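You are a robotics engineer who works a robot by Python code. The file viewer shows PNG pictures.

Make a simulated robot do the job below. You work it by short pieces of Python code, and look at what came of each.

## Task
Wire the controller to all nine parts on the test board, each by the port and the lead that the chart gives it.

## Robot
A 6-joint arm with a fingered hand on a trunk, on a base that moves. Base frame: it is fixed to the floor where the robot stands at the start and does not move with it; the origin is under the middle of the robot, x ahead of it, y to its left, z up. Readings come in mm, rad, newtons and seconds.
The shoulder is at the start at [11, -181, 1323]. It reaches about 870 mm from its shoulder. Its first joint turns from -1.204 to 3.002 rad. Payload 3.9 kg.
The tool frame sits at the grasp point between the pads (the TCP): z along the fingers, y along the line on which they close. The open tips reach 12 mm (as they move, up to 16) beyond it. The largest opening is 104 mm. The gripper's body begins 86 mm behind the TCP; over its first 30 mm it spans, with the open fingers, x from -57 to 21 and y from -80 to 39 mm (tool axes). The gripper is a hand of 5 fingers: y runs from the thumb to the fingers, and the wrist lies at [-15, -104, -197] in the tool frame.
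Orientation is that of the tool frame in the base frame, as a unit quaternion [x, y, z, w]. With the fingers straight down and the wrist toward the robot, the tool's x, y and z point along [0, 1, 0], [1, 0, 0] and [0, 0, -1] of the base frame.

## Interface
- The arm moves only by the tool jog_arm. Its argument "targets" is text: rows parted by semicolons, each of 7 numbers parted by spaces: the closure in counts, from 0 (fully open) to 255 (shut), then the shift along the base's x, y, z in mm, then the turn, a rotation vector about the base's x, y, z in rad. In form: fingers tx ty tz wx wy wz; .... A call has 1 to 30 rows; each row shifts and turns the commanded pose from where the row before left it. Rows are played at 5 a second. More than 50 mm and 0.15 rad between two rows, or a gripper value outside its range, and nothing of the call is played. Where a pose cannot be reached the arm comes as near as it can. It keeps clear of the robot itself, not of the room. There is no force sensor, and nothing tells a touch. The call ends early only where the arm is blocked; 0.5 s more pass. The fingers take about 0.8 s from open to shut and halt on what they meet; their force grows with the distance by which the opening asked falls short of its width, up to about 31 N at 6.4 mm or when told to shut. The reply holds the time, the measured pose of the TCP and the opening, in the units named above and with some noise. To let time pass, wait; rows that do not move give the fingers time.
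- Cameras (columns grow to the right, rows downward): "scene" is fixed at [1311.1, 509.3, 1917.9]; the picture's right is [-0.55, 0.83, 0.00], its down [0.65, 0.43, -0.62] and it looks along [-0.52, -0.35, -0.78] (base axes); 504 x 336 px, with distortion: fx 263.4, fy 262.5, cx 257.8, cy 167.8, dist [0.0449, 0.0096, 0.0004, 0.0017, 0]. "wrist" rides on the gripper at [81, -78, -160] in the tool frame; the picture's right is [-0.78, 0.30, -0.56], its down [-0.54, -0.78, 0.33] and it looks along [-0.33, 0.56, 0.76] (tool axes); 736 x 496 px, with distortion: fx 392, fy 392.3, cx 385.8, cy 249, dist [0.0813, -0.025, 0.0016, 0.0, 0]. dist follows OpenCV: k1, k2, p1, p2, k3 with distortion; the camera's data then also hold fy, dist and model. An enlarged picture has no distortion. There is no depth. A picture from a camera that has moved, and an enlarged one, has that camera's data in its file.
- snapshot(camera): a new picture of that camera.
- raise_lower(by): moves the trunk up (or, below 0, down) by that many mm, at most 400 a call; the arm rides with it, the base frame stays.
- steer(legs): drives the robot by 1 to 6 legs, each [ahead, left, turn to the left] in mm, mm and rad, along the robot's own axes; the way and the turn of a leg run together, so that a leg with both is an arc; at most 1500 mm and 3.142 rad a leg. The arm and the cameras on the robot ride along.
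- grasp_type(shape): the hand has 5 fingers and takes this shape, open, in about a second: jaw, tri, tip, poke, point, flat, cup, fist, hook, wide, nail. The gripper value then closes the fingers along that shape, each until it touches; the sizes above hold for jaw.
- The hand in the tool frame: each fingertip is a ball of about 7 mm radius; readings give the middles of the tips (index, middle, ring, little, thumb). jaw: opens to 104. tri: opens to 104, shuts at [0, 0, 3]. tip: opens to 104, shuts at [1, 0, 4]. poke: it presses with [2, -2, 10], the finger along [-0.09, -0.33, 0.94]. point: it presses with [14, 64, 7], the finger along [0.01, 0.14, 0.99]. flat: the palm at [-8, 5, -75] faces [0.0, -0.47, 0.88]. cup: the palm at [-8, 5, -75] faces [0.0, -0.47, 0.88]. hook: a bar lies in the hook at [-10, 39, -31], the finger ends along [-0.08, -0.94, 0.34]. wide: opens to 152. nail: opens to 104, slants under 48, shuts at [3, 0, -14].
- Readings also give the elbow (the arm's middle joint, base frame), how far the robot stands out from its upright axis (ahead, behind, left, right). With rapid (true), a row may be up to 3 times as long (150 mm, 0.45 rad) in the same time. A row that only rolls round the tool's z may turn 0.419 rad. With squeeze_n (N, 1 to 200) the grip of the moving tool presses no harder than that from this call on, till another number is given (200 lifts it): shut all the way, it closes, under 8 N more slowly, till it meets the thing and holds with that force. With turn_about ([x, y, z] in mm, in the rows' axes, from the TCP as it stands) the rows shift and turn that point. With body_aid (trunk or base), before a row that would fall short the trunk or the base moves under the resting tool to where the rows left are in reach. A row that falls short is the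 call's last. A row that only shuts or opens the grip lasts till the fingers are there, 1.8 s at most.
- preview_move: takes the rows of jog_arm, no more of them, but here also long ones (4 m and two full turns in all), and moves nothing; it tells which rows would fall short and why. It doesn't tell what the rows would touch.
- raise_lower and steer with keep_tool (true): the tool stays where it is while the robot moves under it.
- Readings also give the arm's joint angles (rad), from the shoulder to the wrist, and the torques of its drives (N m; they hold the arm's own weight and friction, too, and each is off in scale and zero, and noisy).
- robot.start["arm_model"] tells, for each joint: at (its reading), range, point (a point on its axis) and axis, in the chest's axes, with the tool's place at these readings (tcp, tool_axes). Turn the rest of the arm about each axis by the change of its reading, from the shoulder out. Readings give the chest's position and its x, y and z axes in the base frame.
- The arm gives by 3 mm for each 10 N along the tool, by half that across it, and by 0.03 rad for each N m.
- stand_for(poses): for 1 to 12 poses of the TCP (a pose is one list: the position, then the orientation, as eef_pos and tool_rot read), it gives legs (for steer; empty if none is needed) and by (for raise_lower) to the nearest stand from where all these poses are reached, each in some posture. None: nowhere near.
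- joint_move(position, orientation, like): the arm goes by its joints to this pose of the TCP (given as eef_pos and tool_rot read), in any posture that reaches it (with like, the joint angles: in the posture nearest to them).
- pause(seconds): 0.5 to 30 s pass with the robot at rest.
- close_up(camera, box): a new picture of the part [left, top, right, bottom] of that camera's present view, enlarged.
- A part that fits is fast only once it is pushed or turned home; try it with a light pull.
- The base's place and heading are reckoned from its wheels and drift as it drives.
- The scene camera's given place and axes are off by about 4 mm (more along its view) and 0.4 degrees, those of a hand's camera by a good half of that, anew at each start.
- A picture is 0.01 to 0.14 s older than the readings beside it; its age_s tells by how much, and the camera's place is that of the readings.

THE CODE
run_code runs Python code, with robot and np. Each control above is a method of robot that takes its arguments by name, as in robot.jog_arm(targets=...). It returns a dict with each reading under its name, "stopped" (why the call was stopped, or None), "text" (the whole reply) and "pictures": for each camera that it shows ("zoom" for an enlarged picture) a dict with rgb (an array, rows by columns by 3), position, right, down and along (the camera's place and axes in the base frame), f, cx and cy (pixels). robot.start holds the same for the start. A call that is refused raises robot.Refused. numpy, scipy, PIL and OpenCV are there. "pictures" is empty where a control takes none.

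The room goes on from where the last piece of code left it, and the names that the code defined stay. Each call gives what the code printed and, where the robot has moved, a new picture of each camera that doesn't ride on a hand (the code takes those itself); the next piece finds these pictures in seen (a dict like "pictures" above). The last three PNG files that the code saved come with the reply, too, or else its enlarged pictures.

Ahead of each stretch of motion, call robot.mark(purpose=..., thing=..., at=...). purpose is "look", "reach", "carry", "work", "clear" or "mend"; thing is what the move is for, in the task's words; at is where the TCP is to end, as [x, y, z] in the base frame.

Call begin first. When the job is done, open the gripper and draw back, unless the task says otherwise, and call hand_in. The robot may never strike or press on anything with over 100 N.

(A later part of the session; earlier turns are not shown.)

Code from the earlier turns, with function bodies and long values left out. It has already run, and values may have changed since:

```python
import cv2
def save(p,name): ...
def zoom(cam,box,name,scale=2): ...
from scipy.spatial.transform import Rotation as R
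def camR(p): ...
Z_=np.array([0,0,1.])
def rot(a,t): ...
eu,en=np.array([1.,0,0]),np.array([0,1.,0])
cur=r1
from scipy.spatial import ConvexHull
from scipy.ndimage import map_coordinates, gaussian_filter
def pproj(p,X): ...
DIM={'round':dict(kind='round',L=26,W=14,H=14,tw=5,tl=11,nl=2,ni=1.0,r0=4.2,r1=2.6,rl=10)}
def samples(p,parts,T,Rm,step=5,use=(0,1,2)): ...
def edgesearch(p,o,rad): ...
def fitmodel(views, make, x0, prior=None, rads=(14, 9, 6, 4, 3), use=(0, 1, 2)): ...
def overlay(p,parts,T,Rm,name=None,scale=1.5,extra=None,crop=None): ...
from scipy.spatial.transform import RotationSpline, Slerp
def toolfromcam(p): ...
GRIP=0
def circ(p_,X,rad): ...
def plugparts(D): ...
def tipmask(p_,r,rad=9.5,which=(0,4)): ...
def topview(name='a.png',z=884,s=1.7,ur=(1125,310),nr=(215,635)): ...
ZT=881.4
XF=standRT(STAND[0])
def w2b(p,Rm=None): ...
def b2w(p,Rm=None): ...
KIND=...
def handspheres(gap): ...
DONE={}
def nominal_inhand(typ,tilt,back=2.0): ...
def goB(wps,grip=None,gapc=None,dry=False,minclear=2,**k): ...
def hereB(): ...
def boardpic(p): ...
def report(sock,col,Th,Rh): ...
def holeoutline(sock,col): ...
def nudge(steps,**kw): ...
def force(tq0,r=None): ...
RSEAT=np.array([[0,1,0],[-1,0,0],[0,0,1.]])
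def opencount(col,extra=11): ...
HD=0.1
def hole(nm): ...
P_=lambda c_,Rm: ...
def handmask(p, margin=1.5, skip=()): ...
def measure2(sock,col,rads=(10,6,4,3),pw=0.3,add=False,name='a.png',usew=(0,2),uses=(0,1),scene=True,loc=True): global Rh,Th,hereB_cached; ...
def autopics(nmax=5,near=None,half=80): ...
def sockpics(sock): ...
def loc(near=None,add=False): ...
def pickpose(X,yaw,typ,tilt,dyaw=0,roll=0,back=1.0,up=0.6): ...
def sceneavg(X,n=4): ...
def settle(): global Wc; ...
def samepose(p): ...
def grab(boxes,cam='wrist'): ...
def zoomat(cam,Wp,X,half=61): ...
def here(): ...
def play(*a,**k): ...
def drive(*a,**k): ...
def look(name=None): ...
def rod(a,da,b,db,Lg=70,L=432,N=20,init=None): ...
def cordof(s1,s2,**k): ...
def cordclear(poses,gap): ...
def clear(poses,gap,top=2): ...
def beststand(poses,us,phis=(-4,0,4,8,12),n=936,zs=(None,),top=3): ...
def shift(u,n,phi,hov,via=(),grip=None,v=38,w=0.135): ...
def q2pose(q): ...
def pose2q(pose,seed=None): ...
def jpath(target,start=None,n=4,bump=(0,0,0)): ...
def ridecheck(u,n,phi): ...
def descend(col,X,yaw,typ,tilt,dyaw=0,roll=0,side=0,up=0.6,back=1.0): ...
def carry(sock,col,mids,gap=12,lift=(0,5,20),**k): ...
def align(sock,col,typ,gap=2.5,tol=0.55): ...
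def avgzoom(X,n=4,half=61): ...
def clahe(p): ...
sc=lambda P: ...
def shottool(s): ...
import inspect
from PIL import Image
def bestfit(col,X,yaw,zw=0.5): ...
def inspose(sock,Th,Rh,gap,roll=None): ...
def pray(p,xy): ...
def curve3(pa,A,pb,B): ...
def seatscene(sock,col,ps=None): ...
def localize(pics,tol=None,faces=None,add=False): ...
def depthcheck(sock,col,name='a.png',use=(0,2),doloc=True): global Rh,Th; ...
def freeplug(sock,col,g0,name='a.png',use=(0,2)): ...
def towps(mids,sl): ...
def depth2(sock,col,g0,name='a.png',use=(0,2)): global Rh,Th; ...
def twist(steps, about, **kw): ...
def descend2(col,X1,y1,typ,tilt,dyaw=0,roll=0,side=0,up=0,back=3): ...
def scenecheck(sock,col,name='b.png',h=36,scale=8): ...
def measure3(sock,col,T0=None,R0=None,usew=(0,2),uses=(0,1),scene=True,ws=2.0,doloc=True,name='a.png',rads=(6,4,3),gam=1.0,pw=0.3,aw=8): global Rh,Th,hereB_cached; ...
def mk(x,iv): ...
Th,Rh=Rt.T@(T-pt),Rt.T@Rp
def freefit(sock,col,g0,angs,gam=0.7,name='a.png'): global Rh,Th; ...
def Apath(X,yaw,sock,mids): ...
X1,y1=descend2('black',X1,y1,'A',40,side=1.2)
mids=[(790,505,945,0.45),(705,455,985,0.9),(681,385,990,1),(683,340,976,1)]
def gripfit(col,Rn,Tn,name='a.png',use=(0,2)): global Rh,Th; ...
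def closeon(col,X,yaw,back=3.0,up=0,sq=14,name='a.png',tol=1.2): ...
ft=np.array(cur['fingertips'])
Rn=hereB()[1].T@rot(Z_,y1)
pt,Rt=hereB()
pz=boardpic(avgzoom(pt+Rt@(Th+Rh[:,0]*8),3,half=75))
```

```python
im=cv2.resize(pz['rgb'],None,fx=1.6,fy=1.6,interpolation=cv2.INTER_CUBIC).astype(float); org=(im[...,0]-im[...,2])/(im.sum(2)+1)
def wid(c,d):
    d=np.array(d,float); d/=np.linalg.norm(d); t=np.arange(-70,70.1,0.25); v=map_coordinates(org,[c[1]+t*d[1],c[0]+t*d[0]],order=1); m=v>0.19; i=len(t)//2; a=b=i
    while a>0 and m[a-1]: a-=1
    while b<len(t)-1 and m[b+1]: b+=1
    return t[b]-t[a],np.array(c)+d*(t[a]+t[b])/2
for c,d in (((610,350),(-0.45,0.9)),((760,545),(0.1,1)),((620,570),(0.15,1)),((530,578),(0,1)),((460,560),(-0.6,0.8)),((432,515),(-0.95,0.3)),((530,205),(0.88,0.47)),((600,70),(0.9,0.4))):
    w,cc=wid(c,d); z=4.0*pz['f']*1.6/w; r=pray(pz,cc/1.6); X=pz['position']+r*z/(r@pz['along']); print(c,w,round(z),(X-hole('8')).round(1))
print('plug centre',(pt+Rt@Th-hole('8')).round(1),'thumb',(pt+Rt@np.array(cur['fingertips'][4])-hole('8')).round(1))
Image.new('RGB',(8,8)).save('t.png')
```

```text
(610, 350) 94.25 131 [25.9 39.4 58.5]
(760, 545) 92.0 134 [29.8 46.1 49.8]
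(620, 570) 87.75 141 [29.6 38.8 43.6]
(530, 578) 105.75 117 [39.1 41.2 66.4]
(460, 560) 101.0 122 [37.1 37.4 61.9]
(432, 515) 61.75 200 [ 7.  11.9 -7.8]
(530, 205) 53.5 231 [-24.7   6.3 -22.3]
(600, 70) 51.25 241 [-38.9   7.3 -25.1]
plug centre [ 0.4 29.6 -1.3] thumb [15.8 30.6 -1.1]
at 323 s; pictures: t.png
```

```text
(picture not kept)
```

```python
robot.mark(purpose='mend',thing='orange cord off the black plug',at=b2w(pt+[-26,10,20]).tolist())
goB([(pt+[-10,6,14],Rt),(pt+[-27,10,21],Rt)],v=12,gapc=16)
look(); save(Wc,'b.png'); pz=boardpic(avgzoom(hereB()[0],2,half=130)); Image.fromarray(clahe(pz)).save('a.png')
```

```text
5 rows margin 0.56 sv 63 step 0.04 qend [40, 19, 48, -25, -50, 107] [('rel9', 'idx', 10.7), ('plug9', 'idx', 11.5), ('orange', -8, 'th', [716, 335, 995])]
  err [1.87 0.18 0.22] [-1.35 -1.19 -0.26] gap 13.3 t 324.1
at 326 s; pictures: scene, b.png, a.png
```

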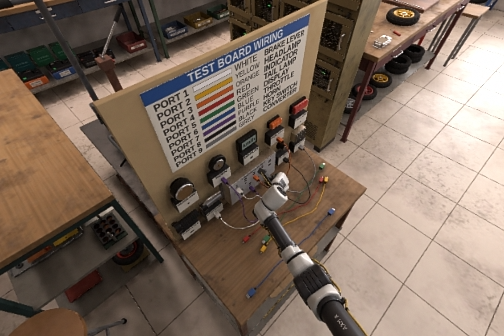

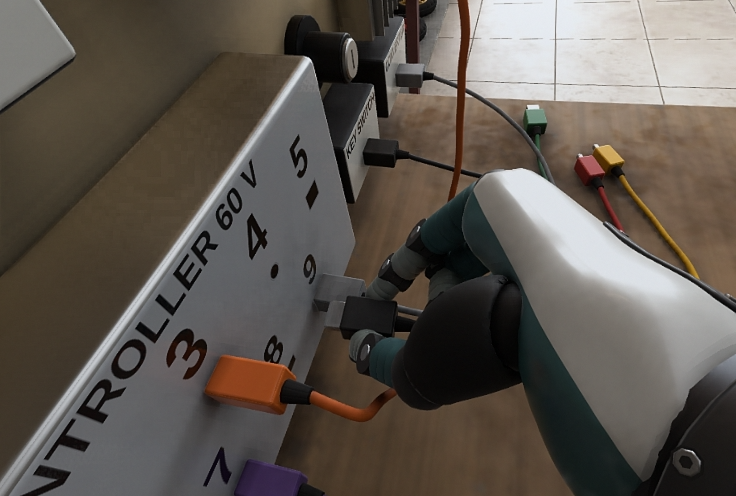

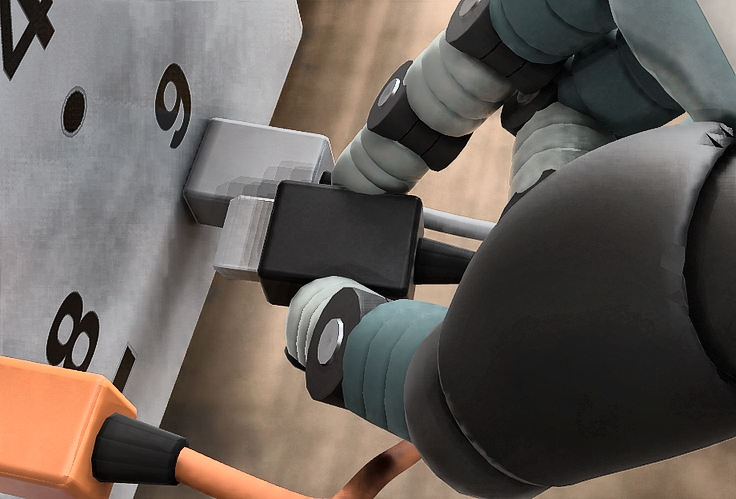

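```python
e,a=measure3('8','black',scene=False,gam=0.8,rads=(10,6,4,3),name='c.png'); Tg,Rg=Th.copy(),Rh.copy()
robot.mark(purpose='work',thing='black lead into port 8',at=b2w(inspose('8',Th,Rh,0)[0]).tolist())
pt,Rt=hereB(); ip=inspose('8',Th,Rh,9+4)
goB([(ip[0]+[-13,6,6],ip[1]),ip],v=10,gapc=16)
loc(hole('8')); pt,Rt=hereB(); hereB_cached=(pt,Rt); report('8','black',Th,Rh)
pz=boardpic(avgzoom(pt+Rt@(Th+Rh[:,0]*5),3,half=75)); ho=[np.array([w2b(q) for q in holeoutline('8','black')])+en*HD]; overlay(pz,plugparts(DIM['flatk']),pt+Rt@Th,Rt@Rh,name='a.png',extra=ho,scale=1.5); save(Wc,'b.png')
```

```text
loc n 20 med 0.20 max 13.9 shift [-0.91 -0.34  0.05] d [-0.31 -0.29  0.17] [ 0.86  1.51 -1.14] ['4']
  in hand [2.18 0.68 5.32] axis [ 0.78 -0.13  0.62] score 0.64 [(0.33, 148)] tips [ -3.62 -13.06   0.8 ] [-0.45 15.88  0.63]
  tip-hole (u,n,z) [-24.64  17.11  20.82] angles about (u,n,z) deg [-2.41  1.08  4.14]
6 rows margin 0.56 sv 58 step 0.06 qend [45, 14, 39, -33, -52, 114] [('plug9', 'idx', 6.8), ('rel9', 'idx', 7.1), ('orange', -5, 'th', [716, 331, 998])]
  err [-0.44  0.44  0.94] [-1.04  3.04 -0.06] gap 10.2 t 327.2
  loc n 15 med 0.35 max 2.5 shift [-0.08  0.3  -0.45] d [-0.39 -0.05 -0.31] [0.92 0.64 0.86] ['4', '5']
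  tip-hole (u,n,z) [-0.28  4.56  0.47] angles about (u,n,z) deg [-0.06  0.13  0.12]
at 328 s; pictures: scene, c.png, a.png, b.png
```

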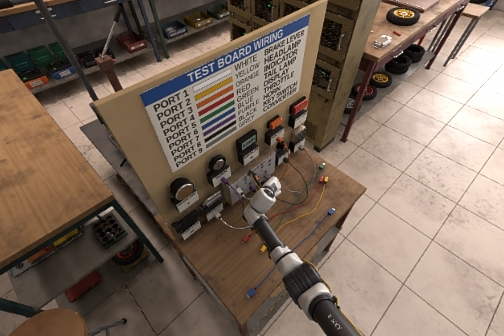

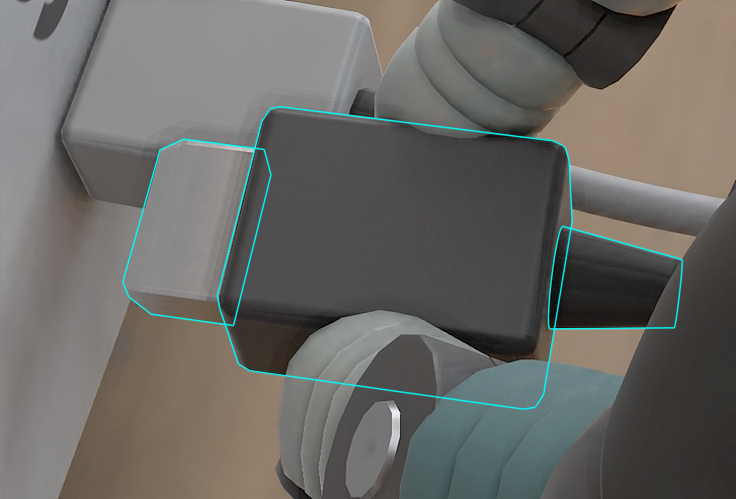

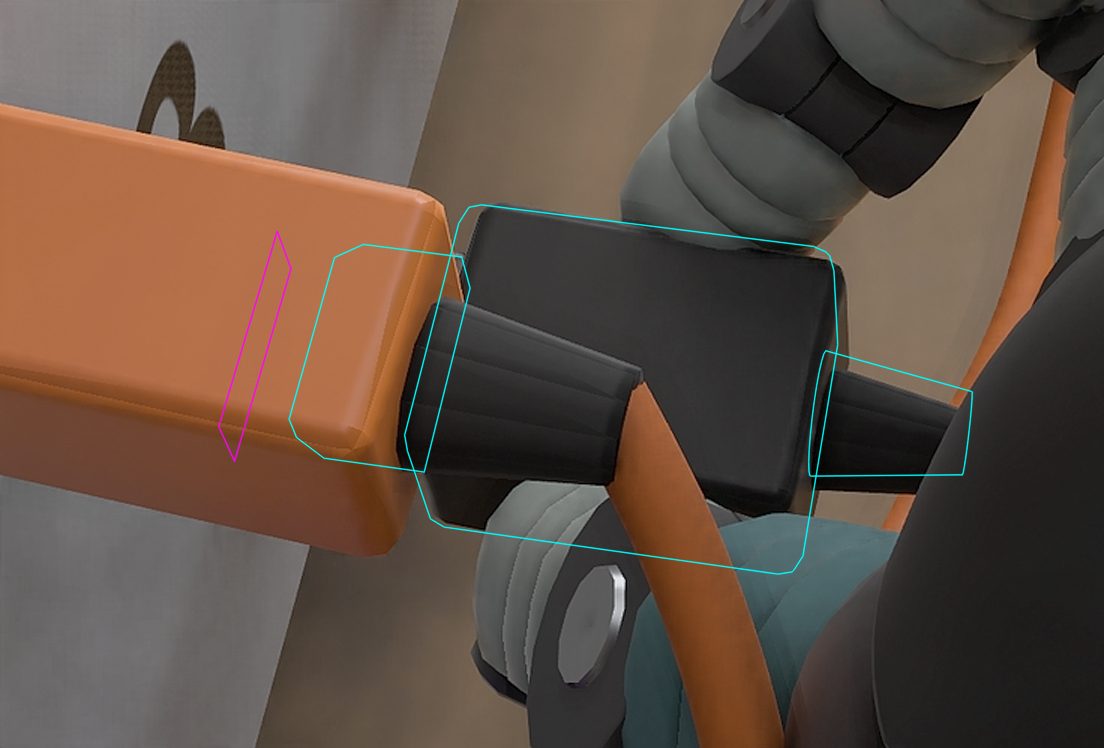

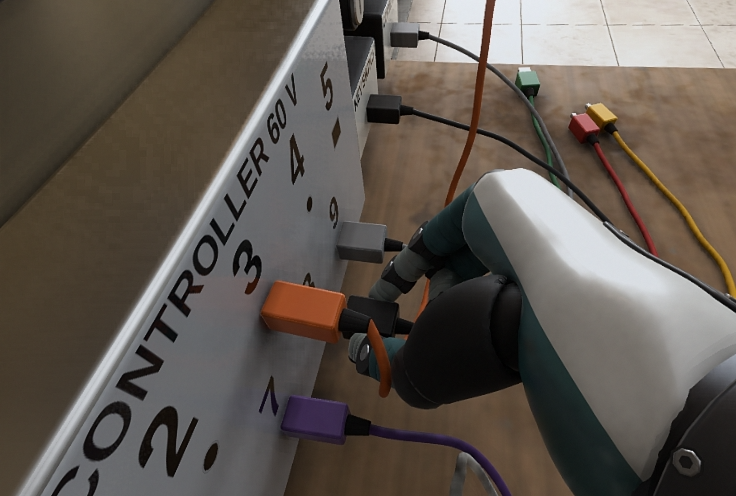

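```python
def occl(p,sock,colmask=()):
    # p: board-posed wrist picture; polygons that hide the held plug
    out=[]; dist=np.linalg.norm(hole(sock)-p['position'])
    for s,c in DONE.items():
        if s==sock or np.linalg.norm(hole(s)+en*13-p['position'])>dist-15: continue
        for P in np.array(plugparts(DIM[KIND[c]]),dtype=object)[[0,2]]:
            X=(np.array(P,float)*[1,1.06,1.06]+[-0.6,0,0])@RSEAT.T+hole(s)+en*13
            if ((X-p['position'])@p['along']).min()<20: continue
            q=pproj(p,X); q=np.vstack([q+d for d in ((6,0),(-6,0),(0,6),(0,-6))]); out.append(q[ConvexHull(q).vertices])
    hsv=cv2.cvtColor(p['rgb'],cv2.COLOR_RGB2HSV)
    for lo,hi in colmask:
        m=cv2.dilate(cv2.morphologyEx(cv2.inRange(hsv,lo,hi),cv2.MORPH_OPEN,np.ones((7,7),np.uint8)),np.ones((15,15),np.uint8)); out+=[c_[:,0].astype(float) for c_ in cv2.findContours(m,cv2.RETR_EXTERNAL,cv2.CHAIN_APPROX_SIMPLE)[0] if len(c_)>3]
    return out
COLM=[((3,125,50),(16,255,255))]
src=inspect.getsource(measure3).replace("pw_=boardpic(pw_); views=[pw_]","pw_=boardpic(pw_); pw_['mask']=pw_['mask']+occl(pw_,sock,COLM); views=[pw_]")
import linecache
def redefine(src,name):
    fn='<%s%d>'%(name,len(linecache.cache)); linecache.cache[fn]=(len(src),None,src.splitlines(True),fn); exec(compile(src,fn,'exec'),globals())
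redefine(src,'measure3')
redefine(inspect.getsource(depth2).replace("p=boardpic(p); best=None","p=boardpic(p); p['mask']=p['mask']+occl(p,sock,COLM); best=None"),'depth2')
e,a=measure3('8','black',scene=False,gam=0.9,rads=(14,9,6,4,3),doloc=False,aw=25,pw=0.6)
```

```text
in hand [1.35 0.81 5.66] axis [ 0.78 -0.07  0.63] score 0.59 [(0.38, 128)] tips [ -2.39 -12.23   0.66] [-2.23 15.33  0.1 ]
  tip-hole (u,n,z) [-1.7   5.05 -0.5 ] angles about (u,n,z) deg [ 0.34 -2.57 -3.4 ]
at 328 s; pictures: a.png
```

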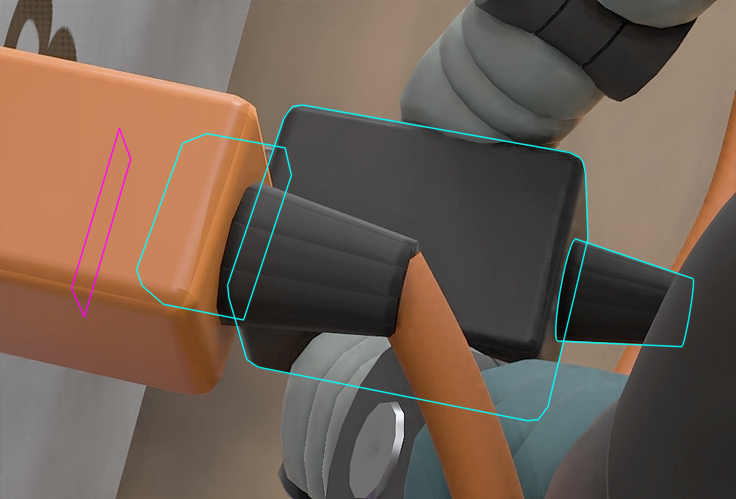

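```python
tq0=np.array(cur['joint torques'])
twist([(1.2,-2.2,0.35,0,1.0,0),(0.45,-1.8,0.15,0,0.8,0)],hole('8')+[-1.7,5,-0.5])
e,a=measure3('8','black',scene=False,gam=0.9,rads=(8,6,4,3),aw=25,pw=0.6)
```

```text
loc n 19 med 0.24 max 1.5 shift [1.3  0.03 0.79] d [ 0.75 -0.02  0.49] [-0.16 -1.17  0.57] ['4', '5', '2']
  in hand [0.93 0.91 6.03] axis [ 0.77 -0.06  0.64] score 0.64 [(0.29, 86)] tips [ -0.88 -13.34   0.83] [-2.29 15.43  0.42]
  tip-hole (u,n,z) [-0.19  1.04 -0.98] angles about (u,n,z) deg [ 1.24 -1.33 -3.84]
at 329 s; pictures: scene, a.png
```

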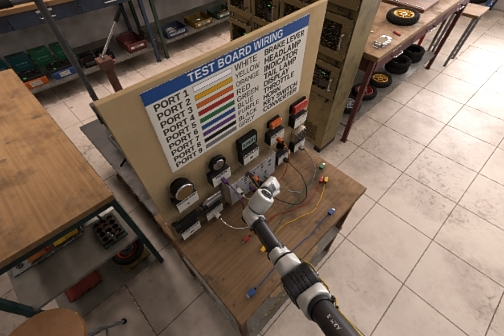

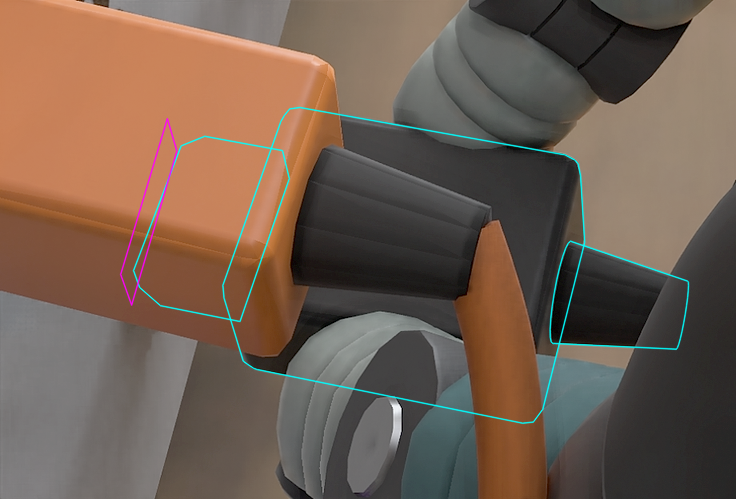

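```python
nudge([(0.2,-1.5,0.4),(0.1,-2,0),(0.1,-2,-0.1)])
print(force(tq0)[0],cur['fingertips'][0],cur['fingertips'][4])
e,a=measure3('8','black',scene=False,gam=0.9,rads=(10,6,4,3),aw=25,pw=0.6); zoom('scene',[235,165,275,195],'b.png',1.5)
```

```text
[-0.64 -4.82 -0.76] [-0.2, 13.6, 4.0] [-1.6, -14.6, 3.7]
  loc n 21 med 0.32 max 1.1 shift [-0.56 -0.89 -1.4 ] d [ 0.15 -0.75 -0.91] [ 0.72  1.12 -0.05] ['4', '5', '2']
  in hand [0.42 1.16 5.79] axis [ 0.79 -0.09  0.6 ] score 0.68 [(0.15, 75)] tips [ -2.64 -12.18   1.73] [-1.51 15.95 -0.45]
  tip-hole (u,n,z) [-0.43 -1.72 -0.32] angles about (u,n,z) deg [-1.43 -1.46 -2.51]
at 330 s; pictures: scene, a.png, b.png
```

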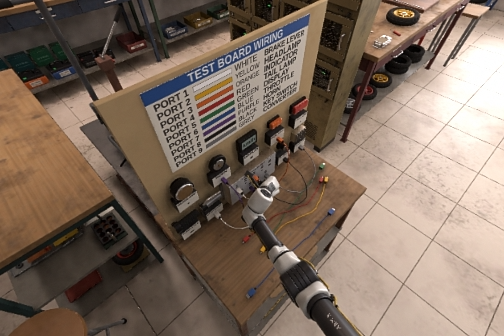

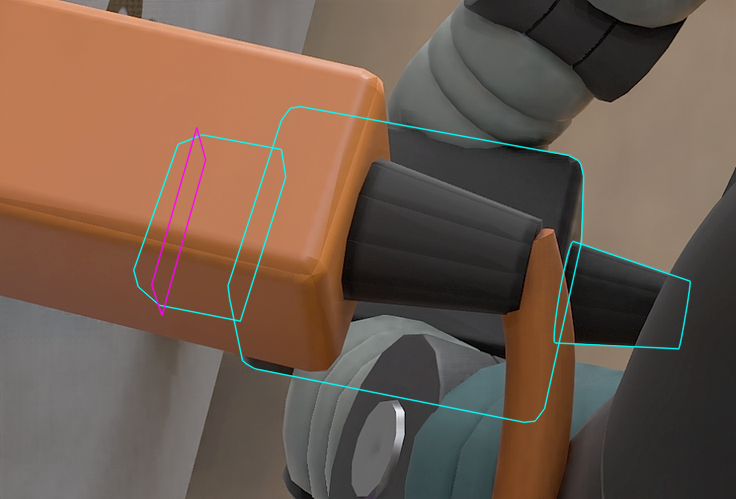

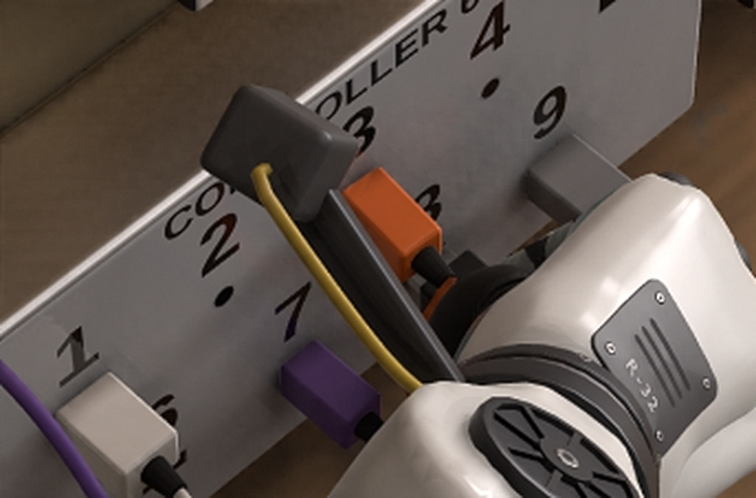

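```python
pt,Rt=hereB(); print(clear([(pt-en*10,Rt)],16,3))
twist([(0.1,-3,0,0,0,-0.4),(0.1,-3.5,-0.2,0,0,-0.6)],hole('8'),squeeze_n=16)
print(force(tq0)[0],cur['fingertips'][0],cur['fingertips'][4])
Th=Th+Rh[:,0]*-1; e,a=measure3('8','black',scene=False,gam=0.9,rads=(14,9,6,4,3),aw=25,pw=0.4)
```

```text
[('ctrl', 'th', 2.2), ('rel3', 'th', 4.7), ('plug7', 'th', 7.1), ('orange', -5, 'lit', [707, 353, 975])]
[ 0.88 -5.06 -3.32] [1.5, 14.2, 4.9] [-10.6, -11.3, 1.8]
  loc n 20 med 0.27 max 12.6 shift [ 0.99 -0.24  0.86] d [ 0.96 -0.83 -0.04] [ 0.24 -0.06 -0.19] ['2', '5', '4']
  in hand [0.97 2.44 5.41] axis [ 0.8  -0.04  0.6 ] score 0.30 [(0.41, 28)] tips [ -0.33 -11.7    1.4 ] [-10.89  13.91  -4.85]
  tip-hole (u,n,z) [-2.02 -9.4   0.84] angles about (u,n,z) deg [-1.98 -1.67 -6.1 ]
at 331 s; pictures: scene, a.png
```

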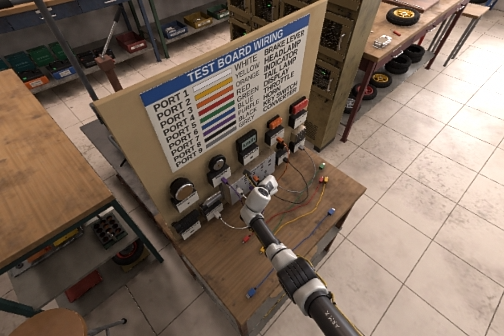

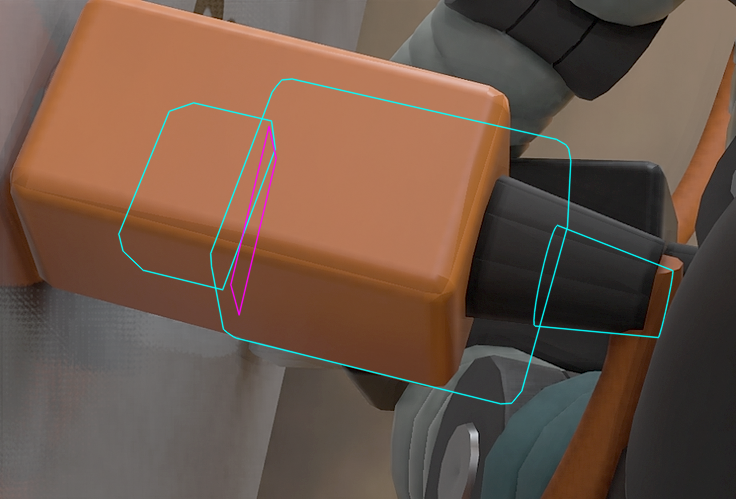

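```python
robot.mark(purpose='mend',thing='black lead at port 8',at=b2w(hereB()[0]+[-6,22,0]).tolist())
nudge([(0,4,0),(0,5,0)],squeeze_n=10); print(cur['fingertips'][0],cur['fingertips'][4])
nudge([(-2,6,0),(-4,7,0)],squeeze_n=13); print(cur['fingertips'][0],cur['fingertips'][4],cur['finger_gap'])
loc(hole('8')); ft=np.array(cur['fingertips']); gripfit('black',Rg,Tg); hereB_cached=hereB(); report('8','black',Th,Rh); save(Wc,'b.png')
```

```text
[-0.5, 15.4, 4.9] [-3.4, -15.2, 3.0]
[1.0, 13.6, 4.9] [-2.7, -14.9, 4.2] 7.4
  loc n 15 med 0.25 max 1.3 shift [-1.26  0.57 -1.17] d [-0.25 -0.23 -1.24] [1.23 1.55 0.  ] ['4', '5', '2']
  in hand [6.15 2.34 5.02] dev deg [ 2.51 -0.44 -3.08] rms 0.35 score 0.11 tips [ -5.02 -11.    -2.67] [-6.05 17.58 -5.51]
  tip-hole (u,n,z) [-7.16  7.38  3.61] angles about (u,n,z) deg [-0.37 -0.44 -3.87]
at 334 s; pictures: scene, a.png, b.png
```

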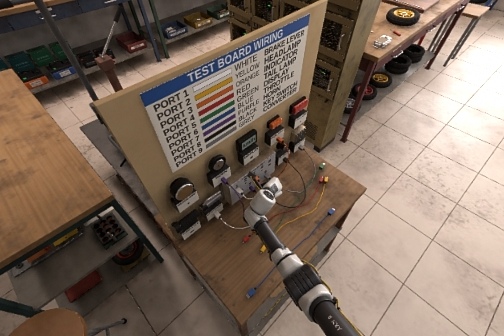

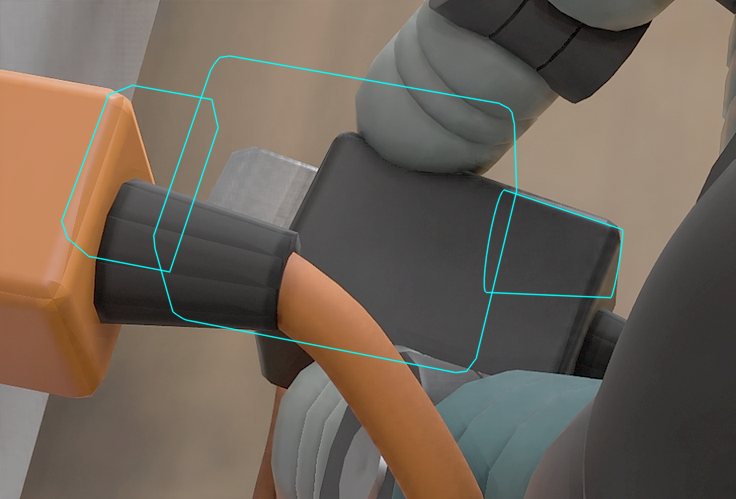

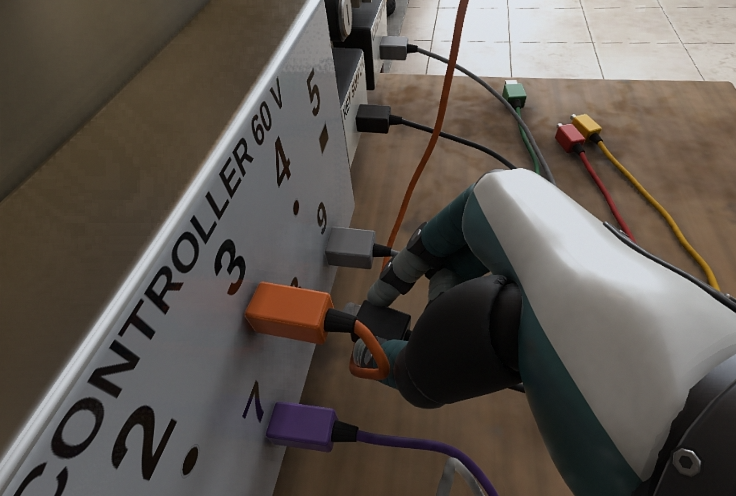

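```python
def widefit(sock,col,Tn,Rn,dxs,yaws,pitches=(0,),name='a.png',use=(0,2)):
    global Th,Rh,hereB_cached
    pt,Rt=hereB_cached=hereB(); ft=np.array(cur['fingertips']); parts=plugparts(DIM[KIND[col]])
    pz=avgzoom(pt+Rt@Tn,3); pz['rgb']=(255*(pz['rgb']/255.)**0.85).astype(np.uint8); a_,b_=toolfromcam(pz); m=tipmask(pz,cur,which=(4,))+[pproj(pz,circ(pz,a_+b_@ft[0],6.5))]; pz=boardpic(pz); pz['mask']=m+occl(pz,sock,COLM); out=[]
    def mk(x,iv): return parts,pt+Rt@(Tn+Rn@x[:3]),Rt@Rn@R.from_rotvec(x[3:6]).as_matrix()
    for d in dxs:
        for yw in yaws:
            for pi_ in pitches:
                try: x,e,n=fitmodel([pz],mk,np.r_[d,0,np.radians(pi_),np.radians(yw)],lambda x:np.r_[x[:3]*0.15,x[3:6]*[8,8,3]],use=use,rads=(20,13,8,5,3)); out.append((edgesearch(pz,samples(pz,*mk(x,0),use=use),1.5)[1].mean()-0.3*e,x,e,n))
                except Exception: pass
    out.sort(key=lambda r:-r[0])
    for r in out[:3]: print('  ',round(r[0],2),r[1][:3],np.degrees(r[1][3:]),round(r[2],2),r[3])
    x=out[0][1]; Th,Rh=Tn+Rn@x[:3],Rn@R.from_rotvec(x[3:6]).as_matrix(); overlay(pz,*mk(x,0),name=name,scale=1.2); print('  in hand',Th,'tips',(ft[0]-Th)@Rh,(ft[4]-Th)@Rh); return report(sock,col,Th,Rh)
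widefit('8','black',Tg,Rg,[(-5,2,0),(-7,3,0),(-6,2,-2),(-4,3,-3)],(-8,-13),(0,-8,8),use=(0,1,2))
```

```text
0.56 [-5.76  1.82 -3.78] [  4.53  -0.93 -12.28] 0.25 138
   0.56 [-5.76  1.82 -3.78] [  4.53  -0.93 -12.28] 0.25 137
   0.56 [-5.76  1.82 -3.78] [  4.53  -0.93 -12.28] 0.25 137
  in hand [-4.83 -0.33  4.59] tips [  5.88 -13.22   4.33] [ 0.28 14.72  0.53]
  tip-hole (u,n,z) [-6.9  16.29 -2.83] angles about (u,n,z) deg [ -1.04  -2.45 -13.05]
at 334 s; pictures: a.png
```

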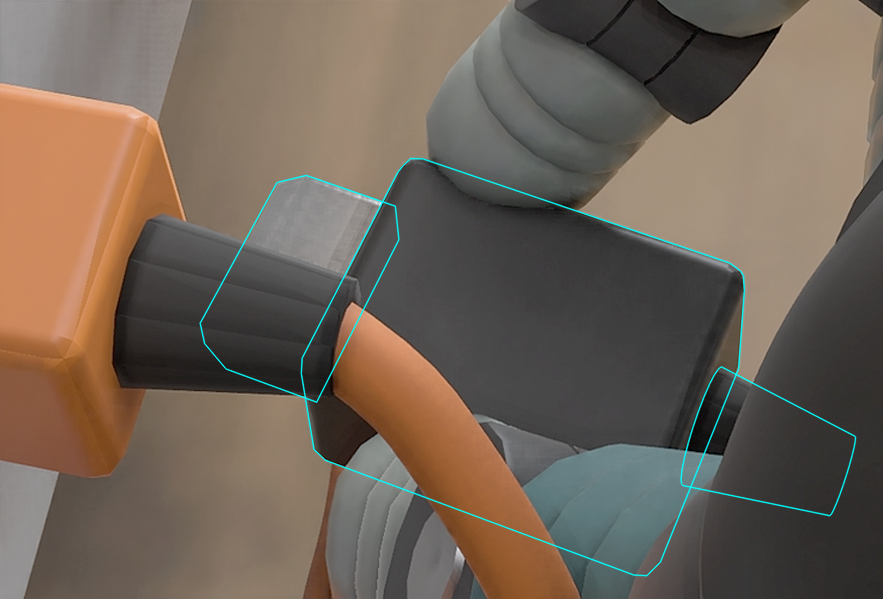

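```python
for tilt,back in ((40,2),(44,6),(45,7),(46,7)):
    T_,R_=nominal_inhand('A',tilt,back); pk=pickpose([780,530,ZT+7],0,'A',tilt,back=back,up=0); nm,P,r_=handspheres(28); zz=(P@pk[1].T+pk[0])[:,2]-r_-ZT; zz[[0,18]]=99
    print(tilt,back,'table',nm[zz.argmin()],zz.min().round(1),clear([inspose('8',T_,R_,0)],16,4)[:4])
print(np.array(cur['fingertips']))
topview('b.png')
```

```text
40 2 table idx 10.8 [('ctrl', 'idx', 7.1), ('rel3', 'th', 7.6), ('plug9', 'idx', 8.7), ('plug7', 'th', 11.3)]
44 6 table lit 6.7 [('plug9', 'idx', 8.8), ('ctrl', 'idx', 11.1), ('plug7', 'th', 12.2), ('rel3', 'th', 14.0)]
45 7 table lit 5.5 [('plug9', 'idx', 9.0), ('ctrl', 'idx', 12.2), ('plug7', 'th', 12.6), ('rel7', 'th', 14.5)]
46 7 table lit 4.3 [('plug9', 'idx', 9.0), ('ctrl', 'idx', 12.2), ('plug7', 'th', 12.6), ('rel7', 'th', 14.3)]
[[  1.   13.6   4.9]
 [ -8.3  -3.7 -59.1]
 [-24.2  -3.8 -66. ]
 [-37.2  -6.2 -70.9]
 [ -2.7 -14.9   4.2]]
at 334 s; pictures: b.png
```

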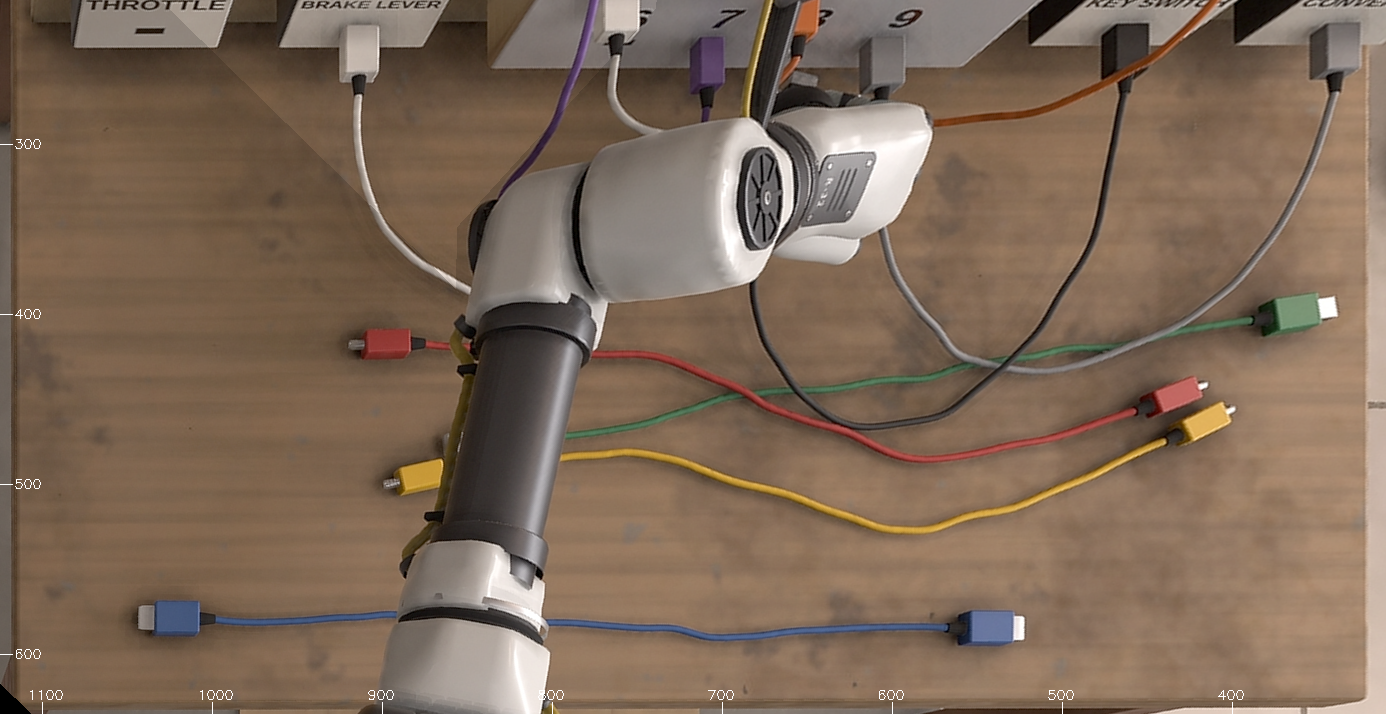

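```python
def tablepose(X,yaw):
    Rt=rot(Z_,yaw)@Rh.T; return np.array(X,float)-Rt@Th,Rt
XS=np.array([785,528,ZT+7]); yS=np.radians(-8); tp=tablepose(XS,yS); p0,R0_=hereB(); sl=Slerp([0,1],R.from_matrix([R0_,tp[1]]))
robot.mark(purpose='mend',thing='black lead, set down to regrip',at=b2w(tp[0]).tolist())
wps=towps([(p0[0],p0[1]+35,p0[2]+8,0.0),(700,430,975,0.2),(755,505,945,0.8)],sl)+[(tp[0]+[0,0,8],tp[1])]
goB(wps,gapc=16,v=34,w=0.115)
look(); loc(hole('7')); widefit('8','black',Th,Rh,[(0,0,0),(-1.5,0,0),(0,0,-1.5)],(0,-5,5),(0,-6,6),use=(0,2))
pt,Rt=hereB(); print('plug',pt+Rt@Th,(Rt@Rh).round(3))
```

```text
18 rows margin 0.54 sv 39 step 0.26 qend [-2, 54, 85, 99, -48, -11] [('rel7', 'th', 19.1), ('plug9', 'idx', 19.3), ('orange', -2, 'th', [704, 358, 970])]
  err [0.44 1.8  0.5 ] [-1.9  -5.55 -0.32] gap 6.8 t 338.9
  loc n 2 med 0.37 max 0.8 shift [-1.21 -0.74  1.05] d [-0.06 -0.59 -0.22] [ 0.05 -0.75 -0.3 ] ['6', '8']
   0.4 [ 0.18 -0.29 -1.43] [-3.27 -1.56  0.82] 0.35 109
   0.4 [ 0.19 -0.3  -1.43] [-3.22 -1.59  0.82] 0.35 109
   0.4 [ 0.2  -0.33 -1.5 ] [-3.29 -1.51  0.78] 0.35 110
  in hand [-5.59 -0.13  5.83] tips [  4.91 -12.07   4.22] [ 0.47 15.88  2.91]
  tip-hole (u,n,z) [115.12 252.17 -55.17] angles about (u,n,z) deg [-4.02  1.21 82.74]
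plug [784.9  528.92 896.5 ] [[ 0.99  0.13 -0.03]
 [-0.12  0.99  0.06]
 [ 0.04 -0.06  1.  ]]
at 339 s; pictures: scene, a.png
```

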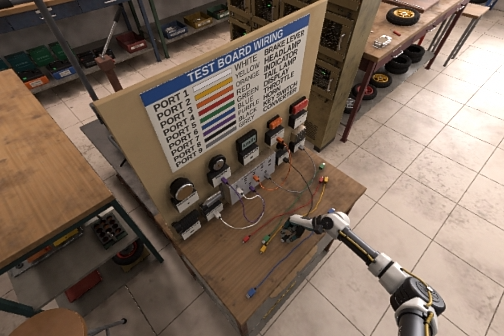

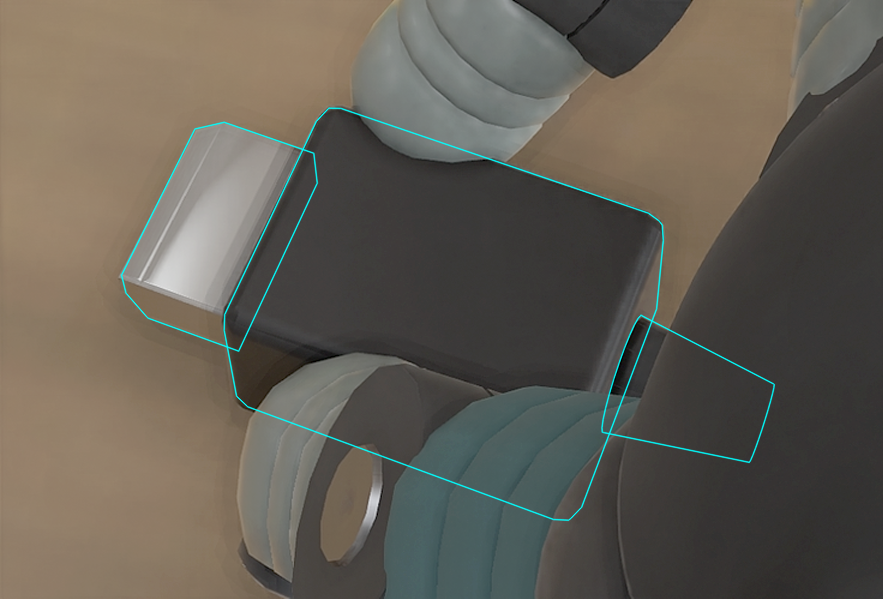

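```python
nudge([(0,0,-4.5),(0,0,-3.2)])
play([[opencount('black',12),0,0,0,0,0,0]],force=True)
look(); X1,y1=bestfit('black',np.array([784.9,528.9,ZT+7]),np.radians(-7))
pk=pickpose(X1,y1,'A',45,back=7,up=0.3); goB([pk],v=8,w=0.1,gapc=31); look()
X1,y1=bestfit('black',X1,y1)
```

```text
plug [784.72 528.06 887.85] yaw -8.7 rms 0.31
  tips in plug frame [  5.3  -23.31   6.91] [ 0.69 23.49  4.13]
4 rows margin 0.97 sv 57 step 0.04 qend [1, 52, 78, 103, -52, -10] [('table', 'lit', 5.3), ('rel7', 'idx', 181.1)]
  err [0.14 1.15 0.47] [-1.84  0.18 -0.11] gap 32.1 t 342.2
  plug [784.07 527.94 887.55] yaw -8.8 rms 0.29
  tips in plug frame [ -7.37 -22.74  -0.3 ] [-6.72 24.57  1.45]
at 342 s; pictures: scene, b.png
```

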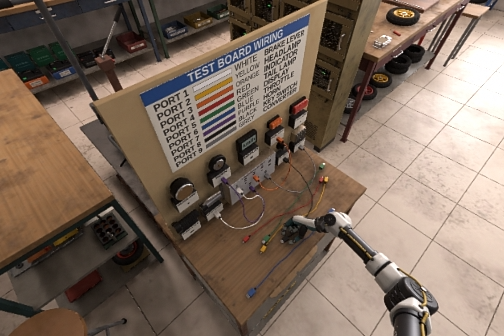

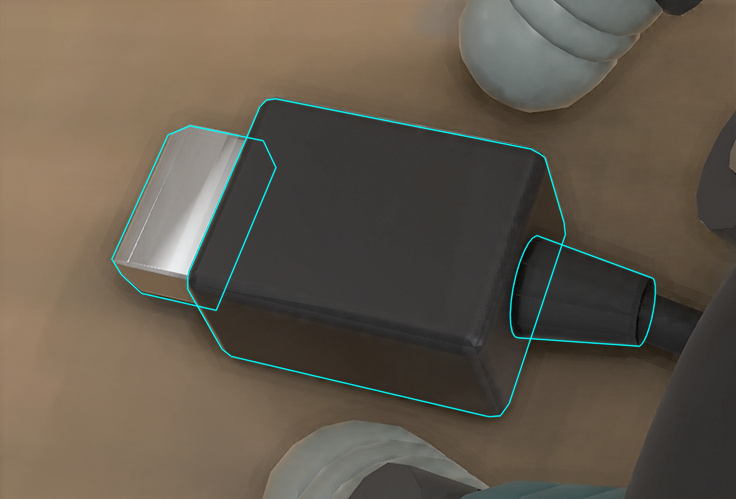

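```python
closeon('black',X1,y1,back=6.6,up=0.2,sq=14,tol=1.2,name='c.png')
ip=inspose('8',Th,Rh,9+15); p0,R0_=hereB(); sl=Slerp([0,1],R.from_matrix([R0_,ip[1]]))
robot.mark(purpose='carry',thing='black lead to port 8',at=b2w(inspose('8',Th,Rh,0)[0]).tolist())
wps=towps([(p0[0],p0[1],p0[2]+22,0.03),(745,505,950,0.5),(680,450,985,0.92),(664,385,984,1)],sl)+[(ip[0]+[-26,0,19],ip[1])]
goB(wps,gapc=16,v=34,w=0.12)
e,a=measure3('8','black',scene=False,gam=0.85,rads=(12,8,5,3)); Tg,Rg=Th.copy(),Rh.copy(); save(Wc,'b.png')
```

```text
[1.4, 15.3, 4.5] [0.2, -17.0, 3.4] 15.2
  in hand [ 5.18 -0.45  9.34] dev deg [0.11 0.19 0.04] rms 0.41 score 0.73 tips [ -6.09 -15.75   0.8 ] [-7.73 16.55  0.57]
17 rows margin 0.62 sv 30 step 0.38 qend [36, 21, 54, -21, -46, 106] [('rel9', 'idx', 11.3), ('table', 'lit', 13.1)]
  err [-0.4 -0.7  0. ] [ 8.02 -3.72 -3.46] gap 13.9 t 347.6
  loc n 22 med 0.21 max 1.7 shift [0.46 0.77 0.01] d [-1.02 -0.09 -0.42] [ 1.44 -0.71  0.44] ['4', '8']
  in hand [ 4.43 -0.22  9.5 ] axis [ 0.74 -0.02  0.67] score 0.65 [(0.55, 145)] tips [ -6.59 -12.82   0.64] [-6.11 16.12  2.87]
  tip-hole (u,n,z) [-25.83  15.32  19.37] angles about (u,n,z) deg [-2.62  1.72  0.93]
at 348 s; pictures: scene, c.png, a.png, b.png
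```

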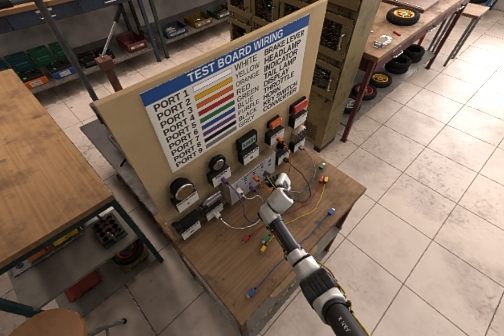

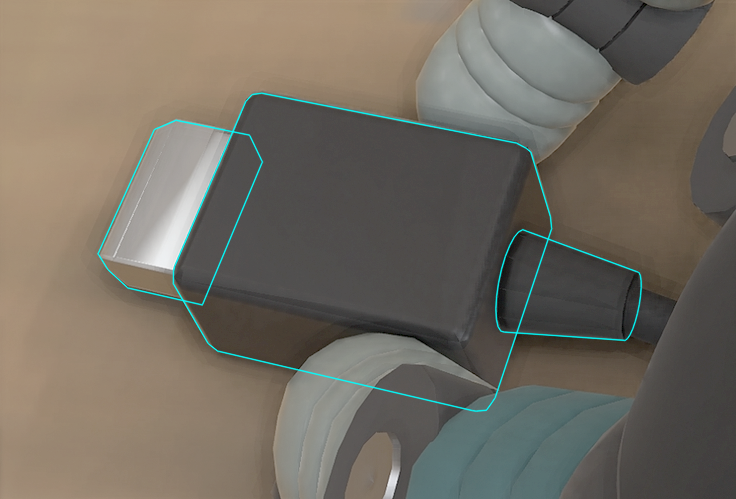

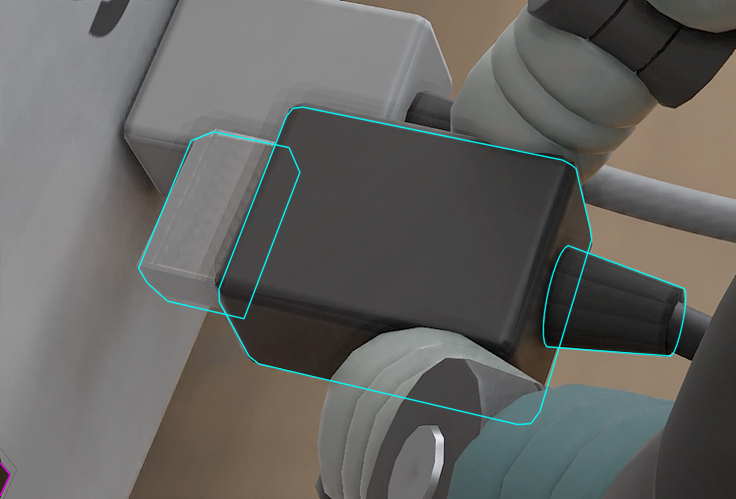

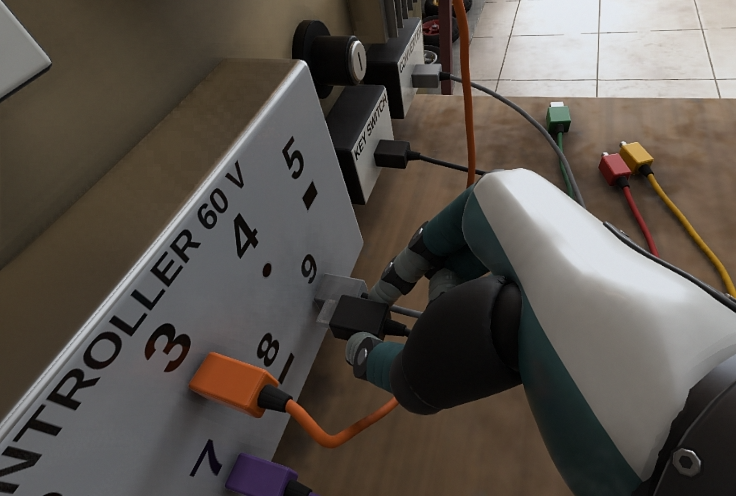

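```python
robot.mark(purpose='work',thing='black lead into port 8',at=b2w(inspose('8',Th,Rh,0)[0]).tolist())
pt,Rt=hereB(); tgt=pt-e+[0,5.5,0]
goB([(tgt+[-13,5,6],Rt),(tgt,Rt)],v=10,gapc=16)
e,a=measure3('8','black',scene=False,gam=0.85,rads=(10,7,5,3),aw=20,pw=0.6); save(Wc,'b.png')
```

```text
6 rows margin 0.57 sv 65 step 0.03 qend [36, 18, 50, -26, -45, 110] [('rel9', 'idx', 7.0), ('plug9', 'idx', 8.7), ('orange', -4, 'th', [713, 344, 987])]
  err [-0.74  0.89  0.45] [ 1.62 -3.51 -1.59] gap 13.0 t 349.2
  loc n 10 med 0.32 max 1.4 shift [ 0.8   0.03 -0.59] d [-0.17 -0.06 -0.98] [0.38 2.18 1.65] ['4', '5']
  in hand [ 5.21 -0.52  8.76] axis [ 0.73 -0.02  0.68] score 0.73 [(0.43, 127)] tips [ -6.52 -13.71  -0.23] [-6.25 15.9   1.14]
  tip-hole (u,n,z) [-0.11  6.08  0.83] angles about (u,n,z) deg [-1.63 -0.31  0.84]
at 349 s; pictures: scene, a.png, b.png
```

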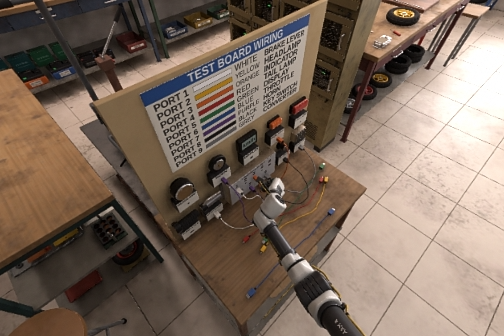

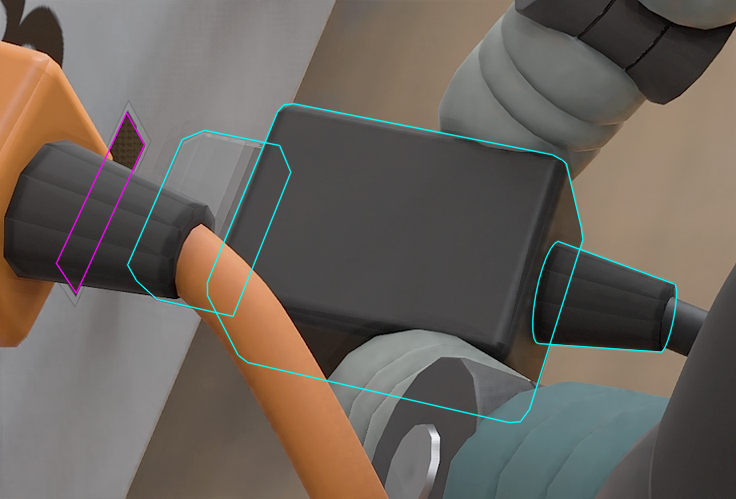

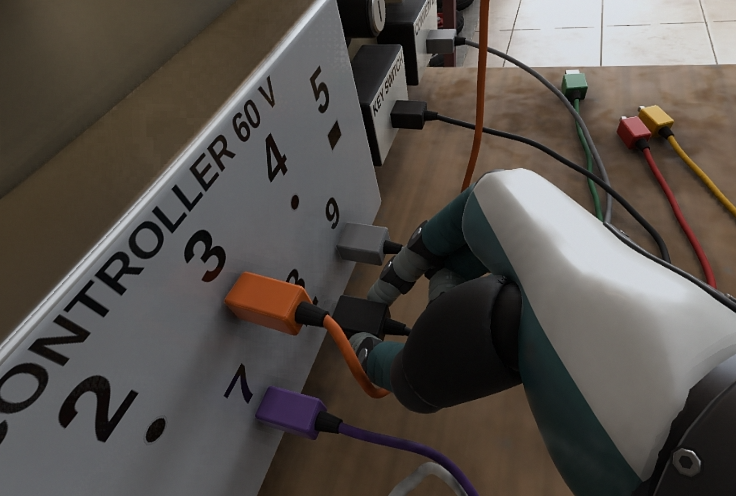

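```python
tq0=np.array(cur['joint torques'])
nudge([(0.15,-3,-0.5),(0,-2.5,0),(0,-1.8,0)])
e,a=measure3('8','black',scene=False,gam=0.85,rads=(6,4,3),aw=25,pw=0.8); print(force(tq0)[0],cur['fingertips'][0],cur['fingertips'][4])
p=avgzoom(hole('8')+en*10,half=50); Image.fromarray(clahe(p)).save('b.png')
```

```text
loc n 11 med 0.28 max 1.5 shift [-0.39  0.09  1.22] d [-0.51  0.03  0.25] [0.53 1.01 1.07] ['5', '4']
  in hand [ 5.1  -0.81  8.11] axis [ 0.74 -0.03  0.67] score 0.68 [(0.5, 141)] tips [ -6.16 -13.95  -0.33] [-7.14 15.1   0.17]
  tip-hole (u,n,z) [ 0.49 -0.69  0.37] angles about (u,n,z) deg [-2.73 -1.05  1.47]
[-1.71 -4.64 -0.89] [0.4, 13.3, 4.7] [-0.2, -15.7, 2.7]
at 350 s; pictures: scene, a.png, b.png
```

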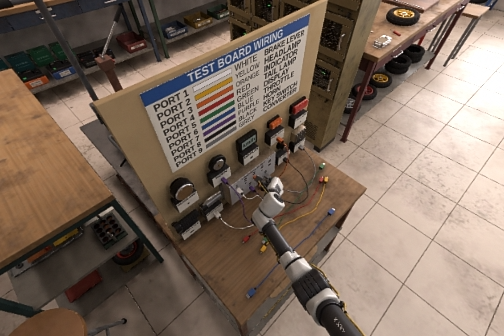

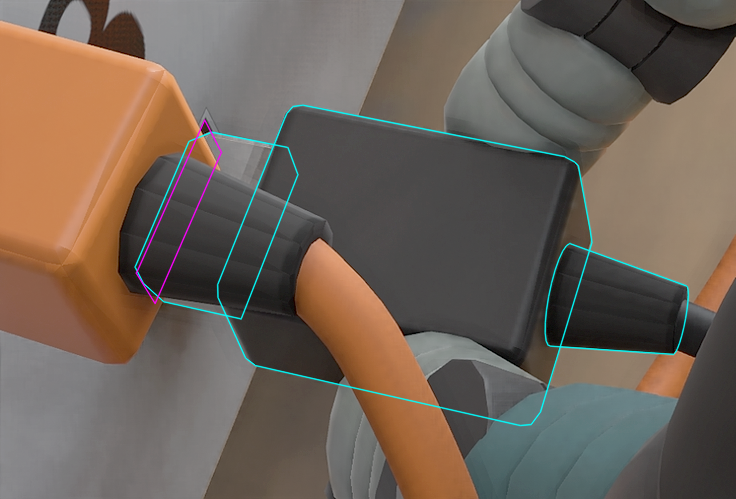

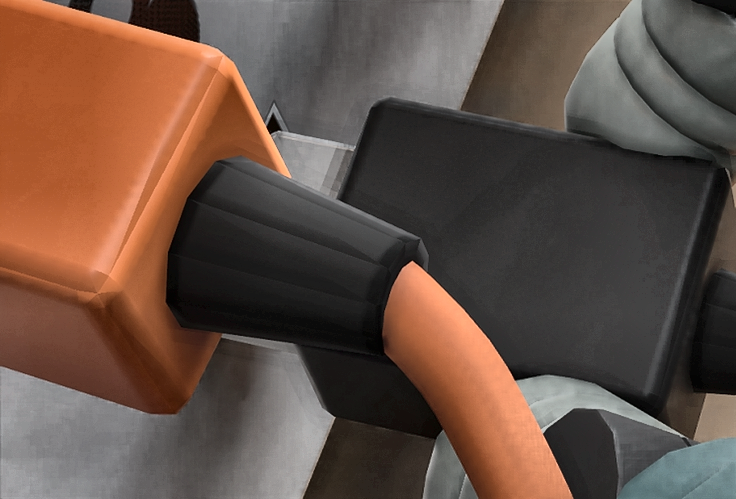

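```python
twist([(-0.3,-2,-0.3,0,0,-0.6),(0,-2.5,-0.1,0,0,-0.9),(0,-2.5,-0.1,0,0,-0.9)],hole('8'))
print(cur['fingertips'][0],cur['fingertips'][4]); g,l=depth2('8','black',5); zoom('scene',[235,165,275,195],'b.png',1.5)
```

```text
[2.6, 13.3, 4.7] [-2.1, -14.2, 2.4]
  loc n 16 med 0.21 max 1.0 shift [ 0.74 -0.58 -0.55] d [ 0.19 -0.49 -0.3 ] [-0.4  -0.13  0.54] ['5', '2', '4']
  gap 6.12 off [ 0.23 -0.15] lean deg [-3.27  0.13  6.09] rms 0.41 score 0.76 tips [ -4.97 -12.69   1.32] [-5.83 15.25 -0.2 ] F [ 2.71 -6.77  0.87]
at 352 s; pictures: scene, a.png, b.png
```

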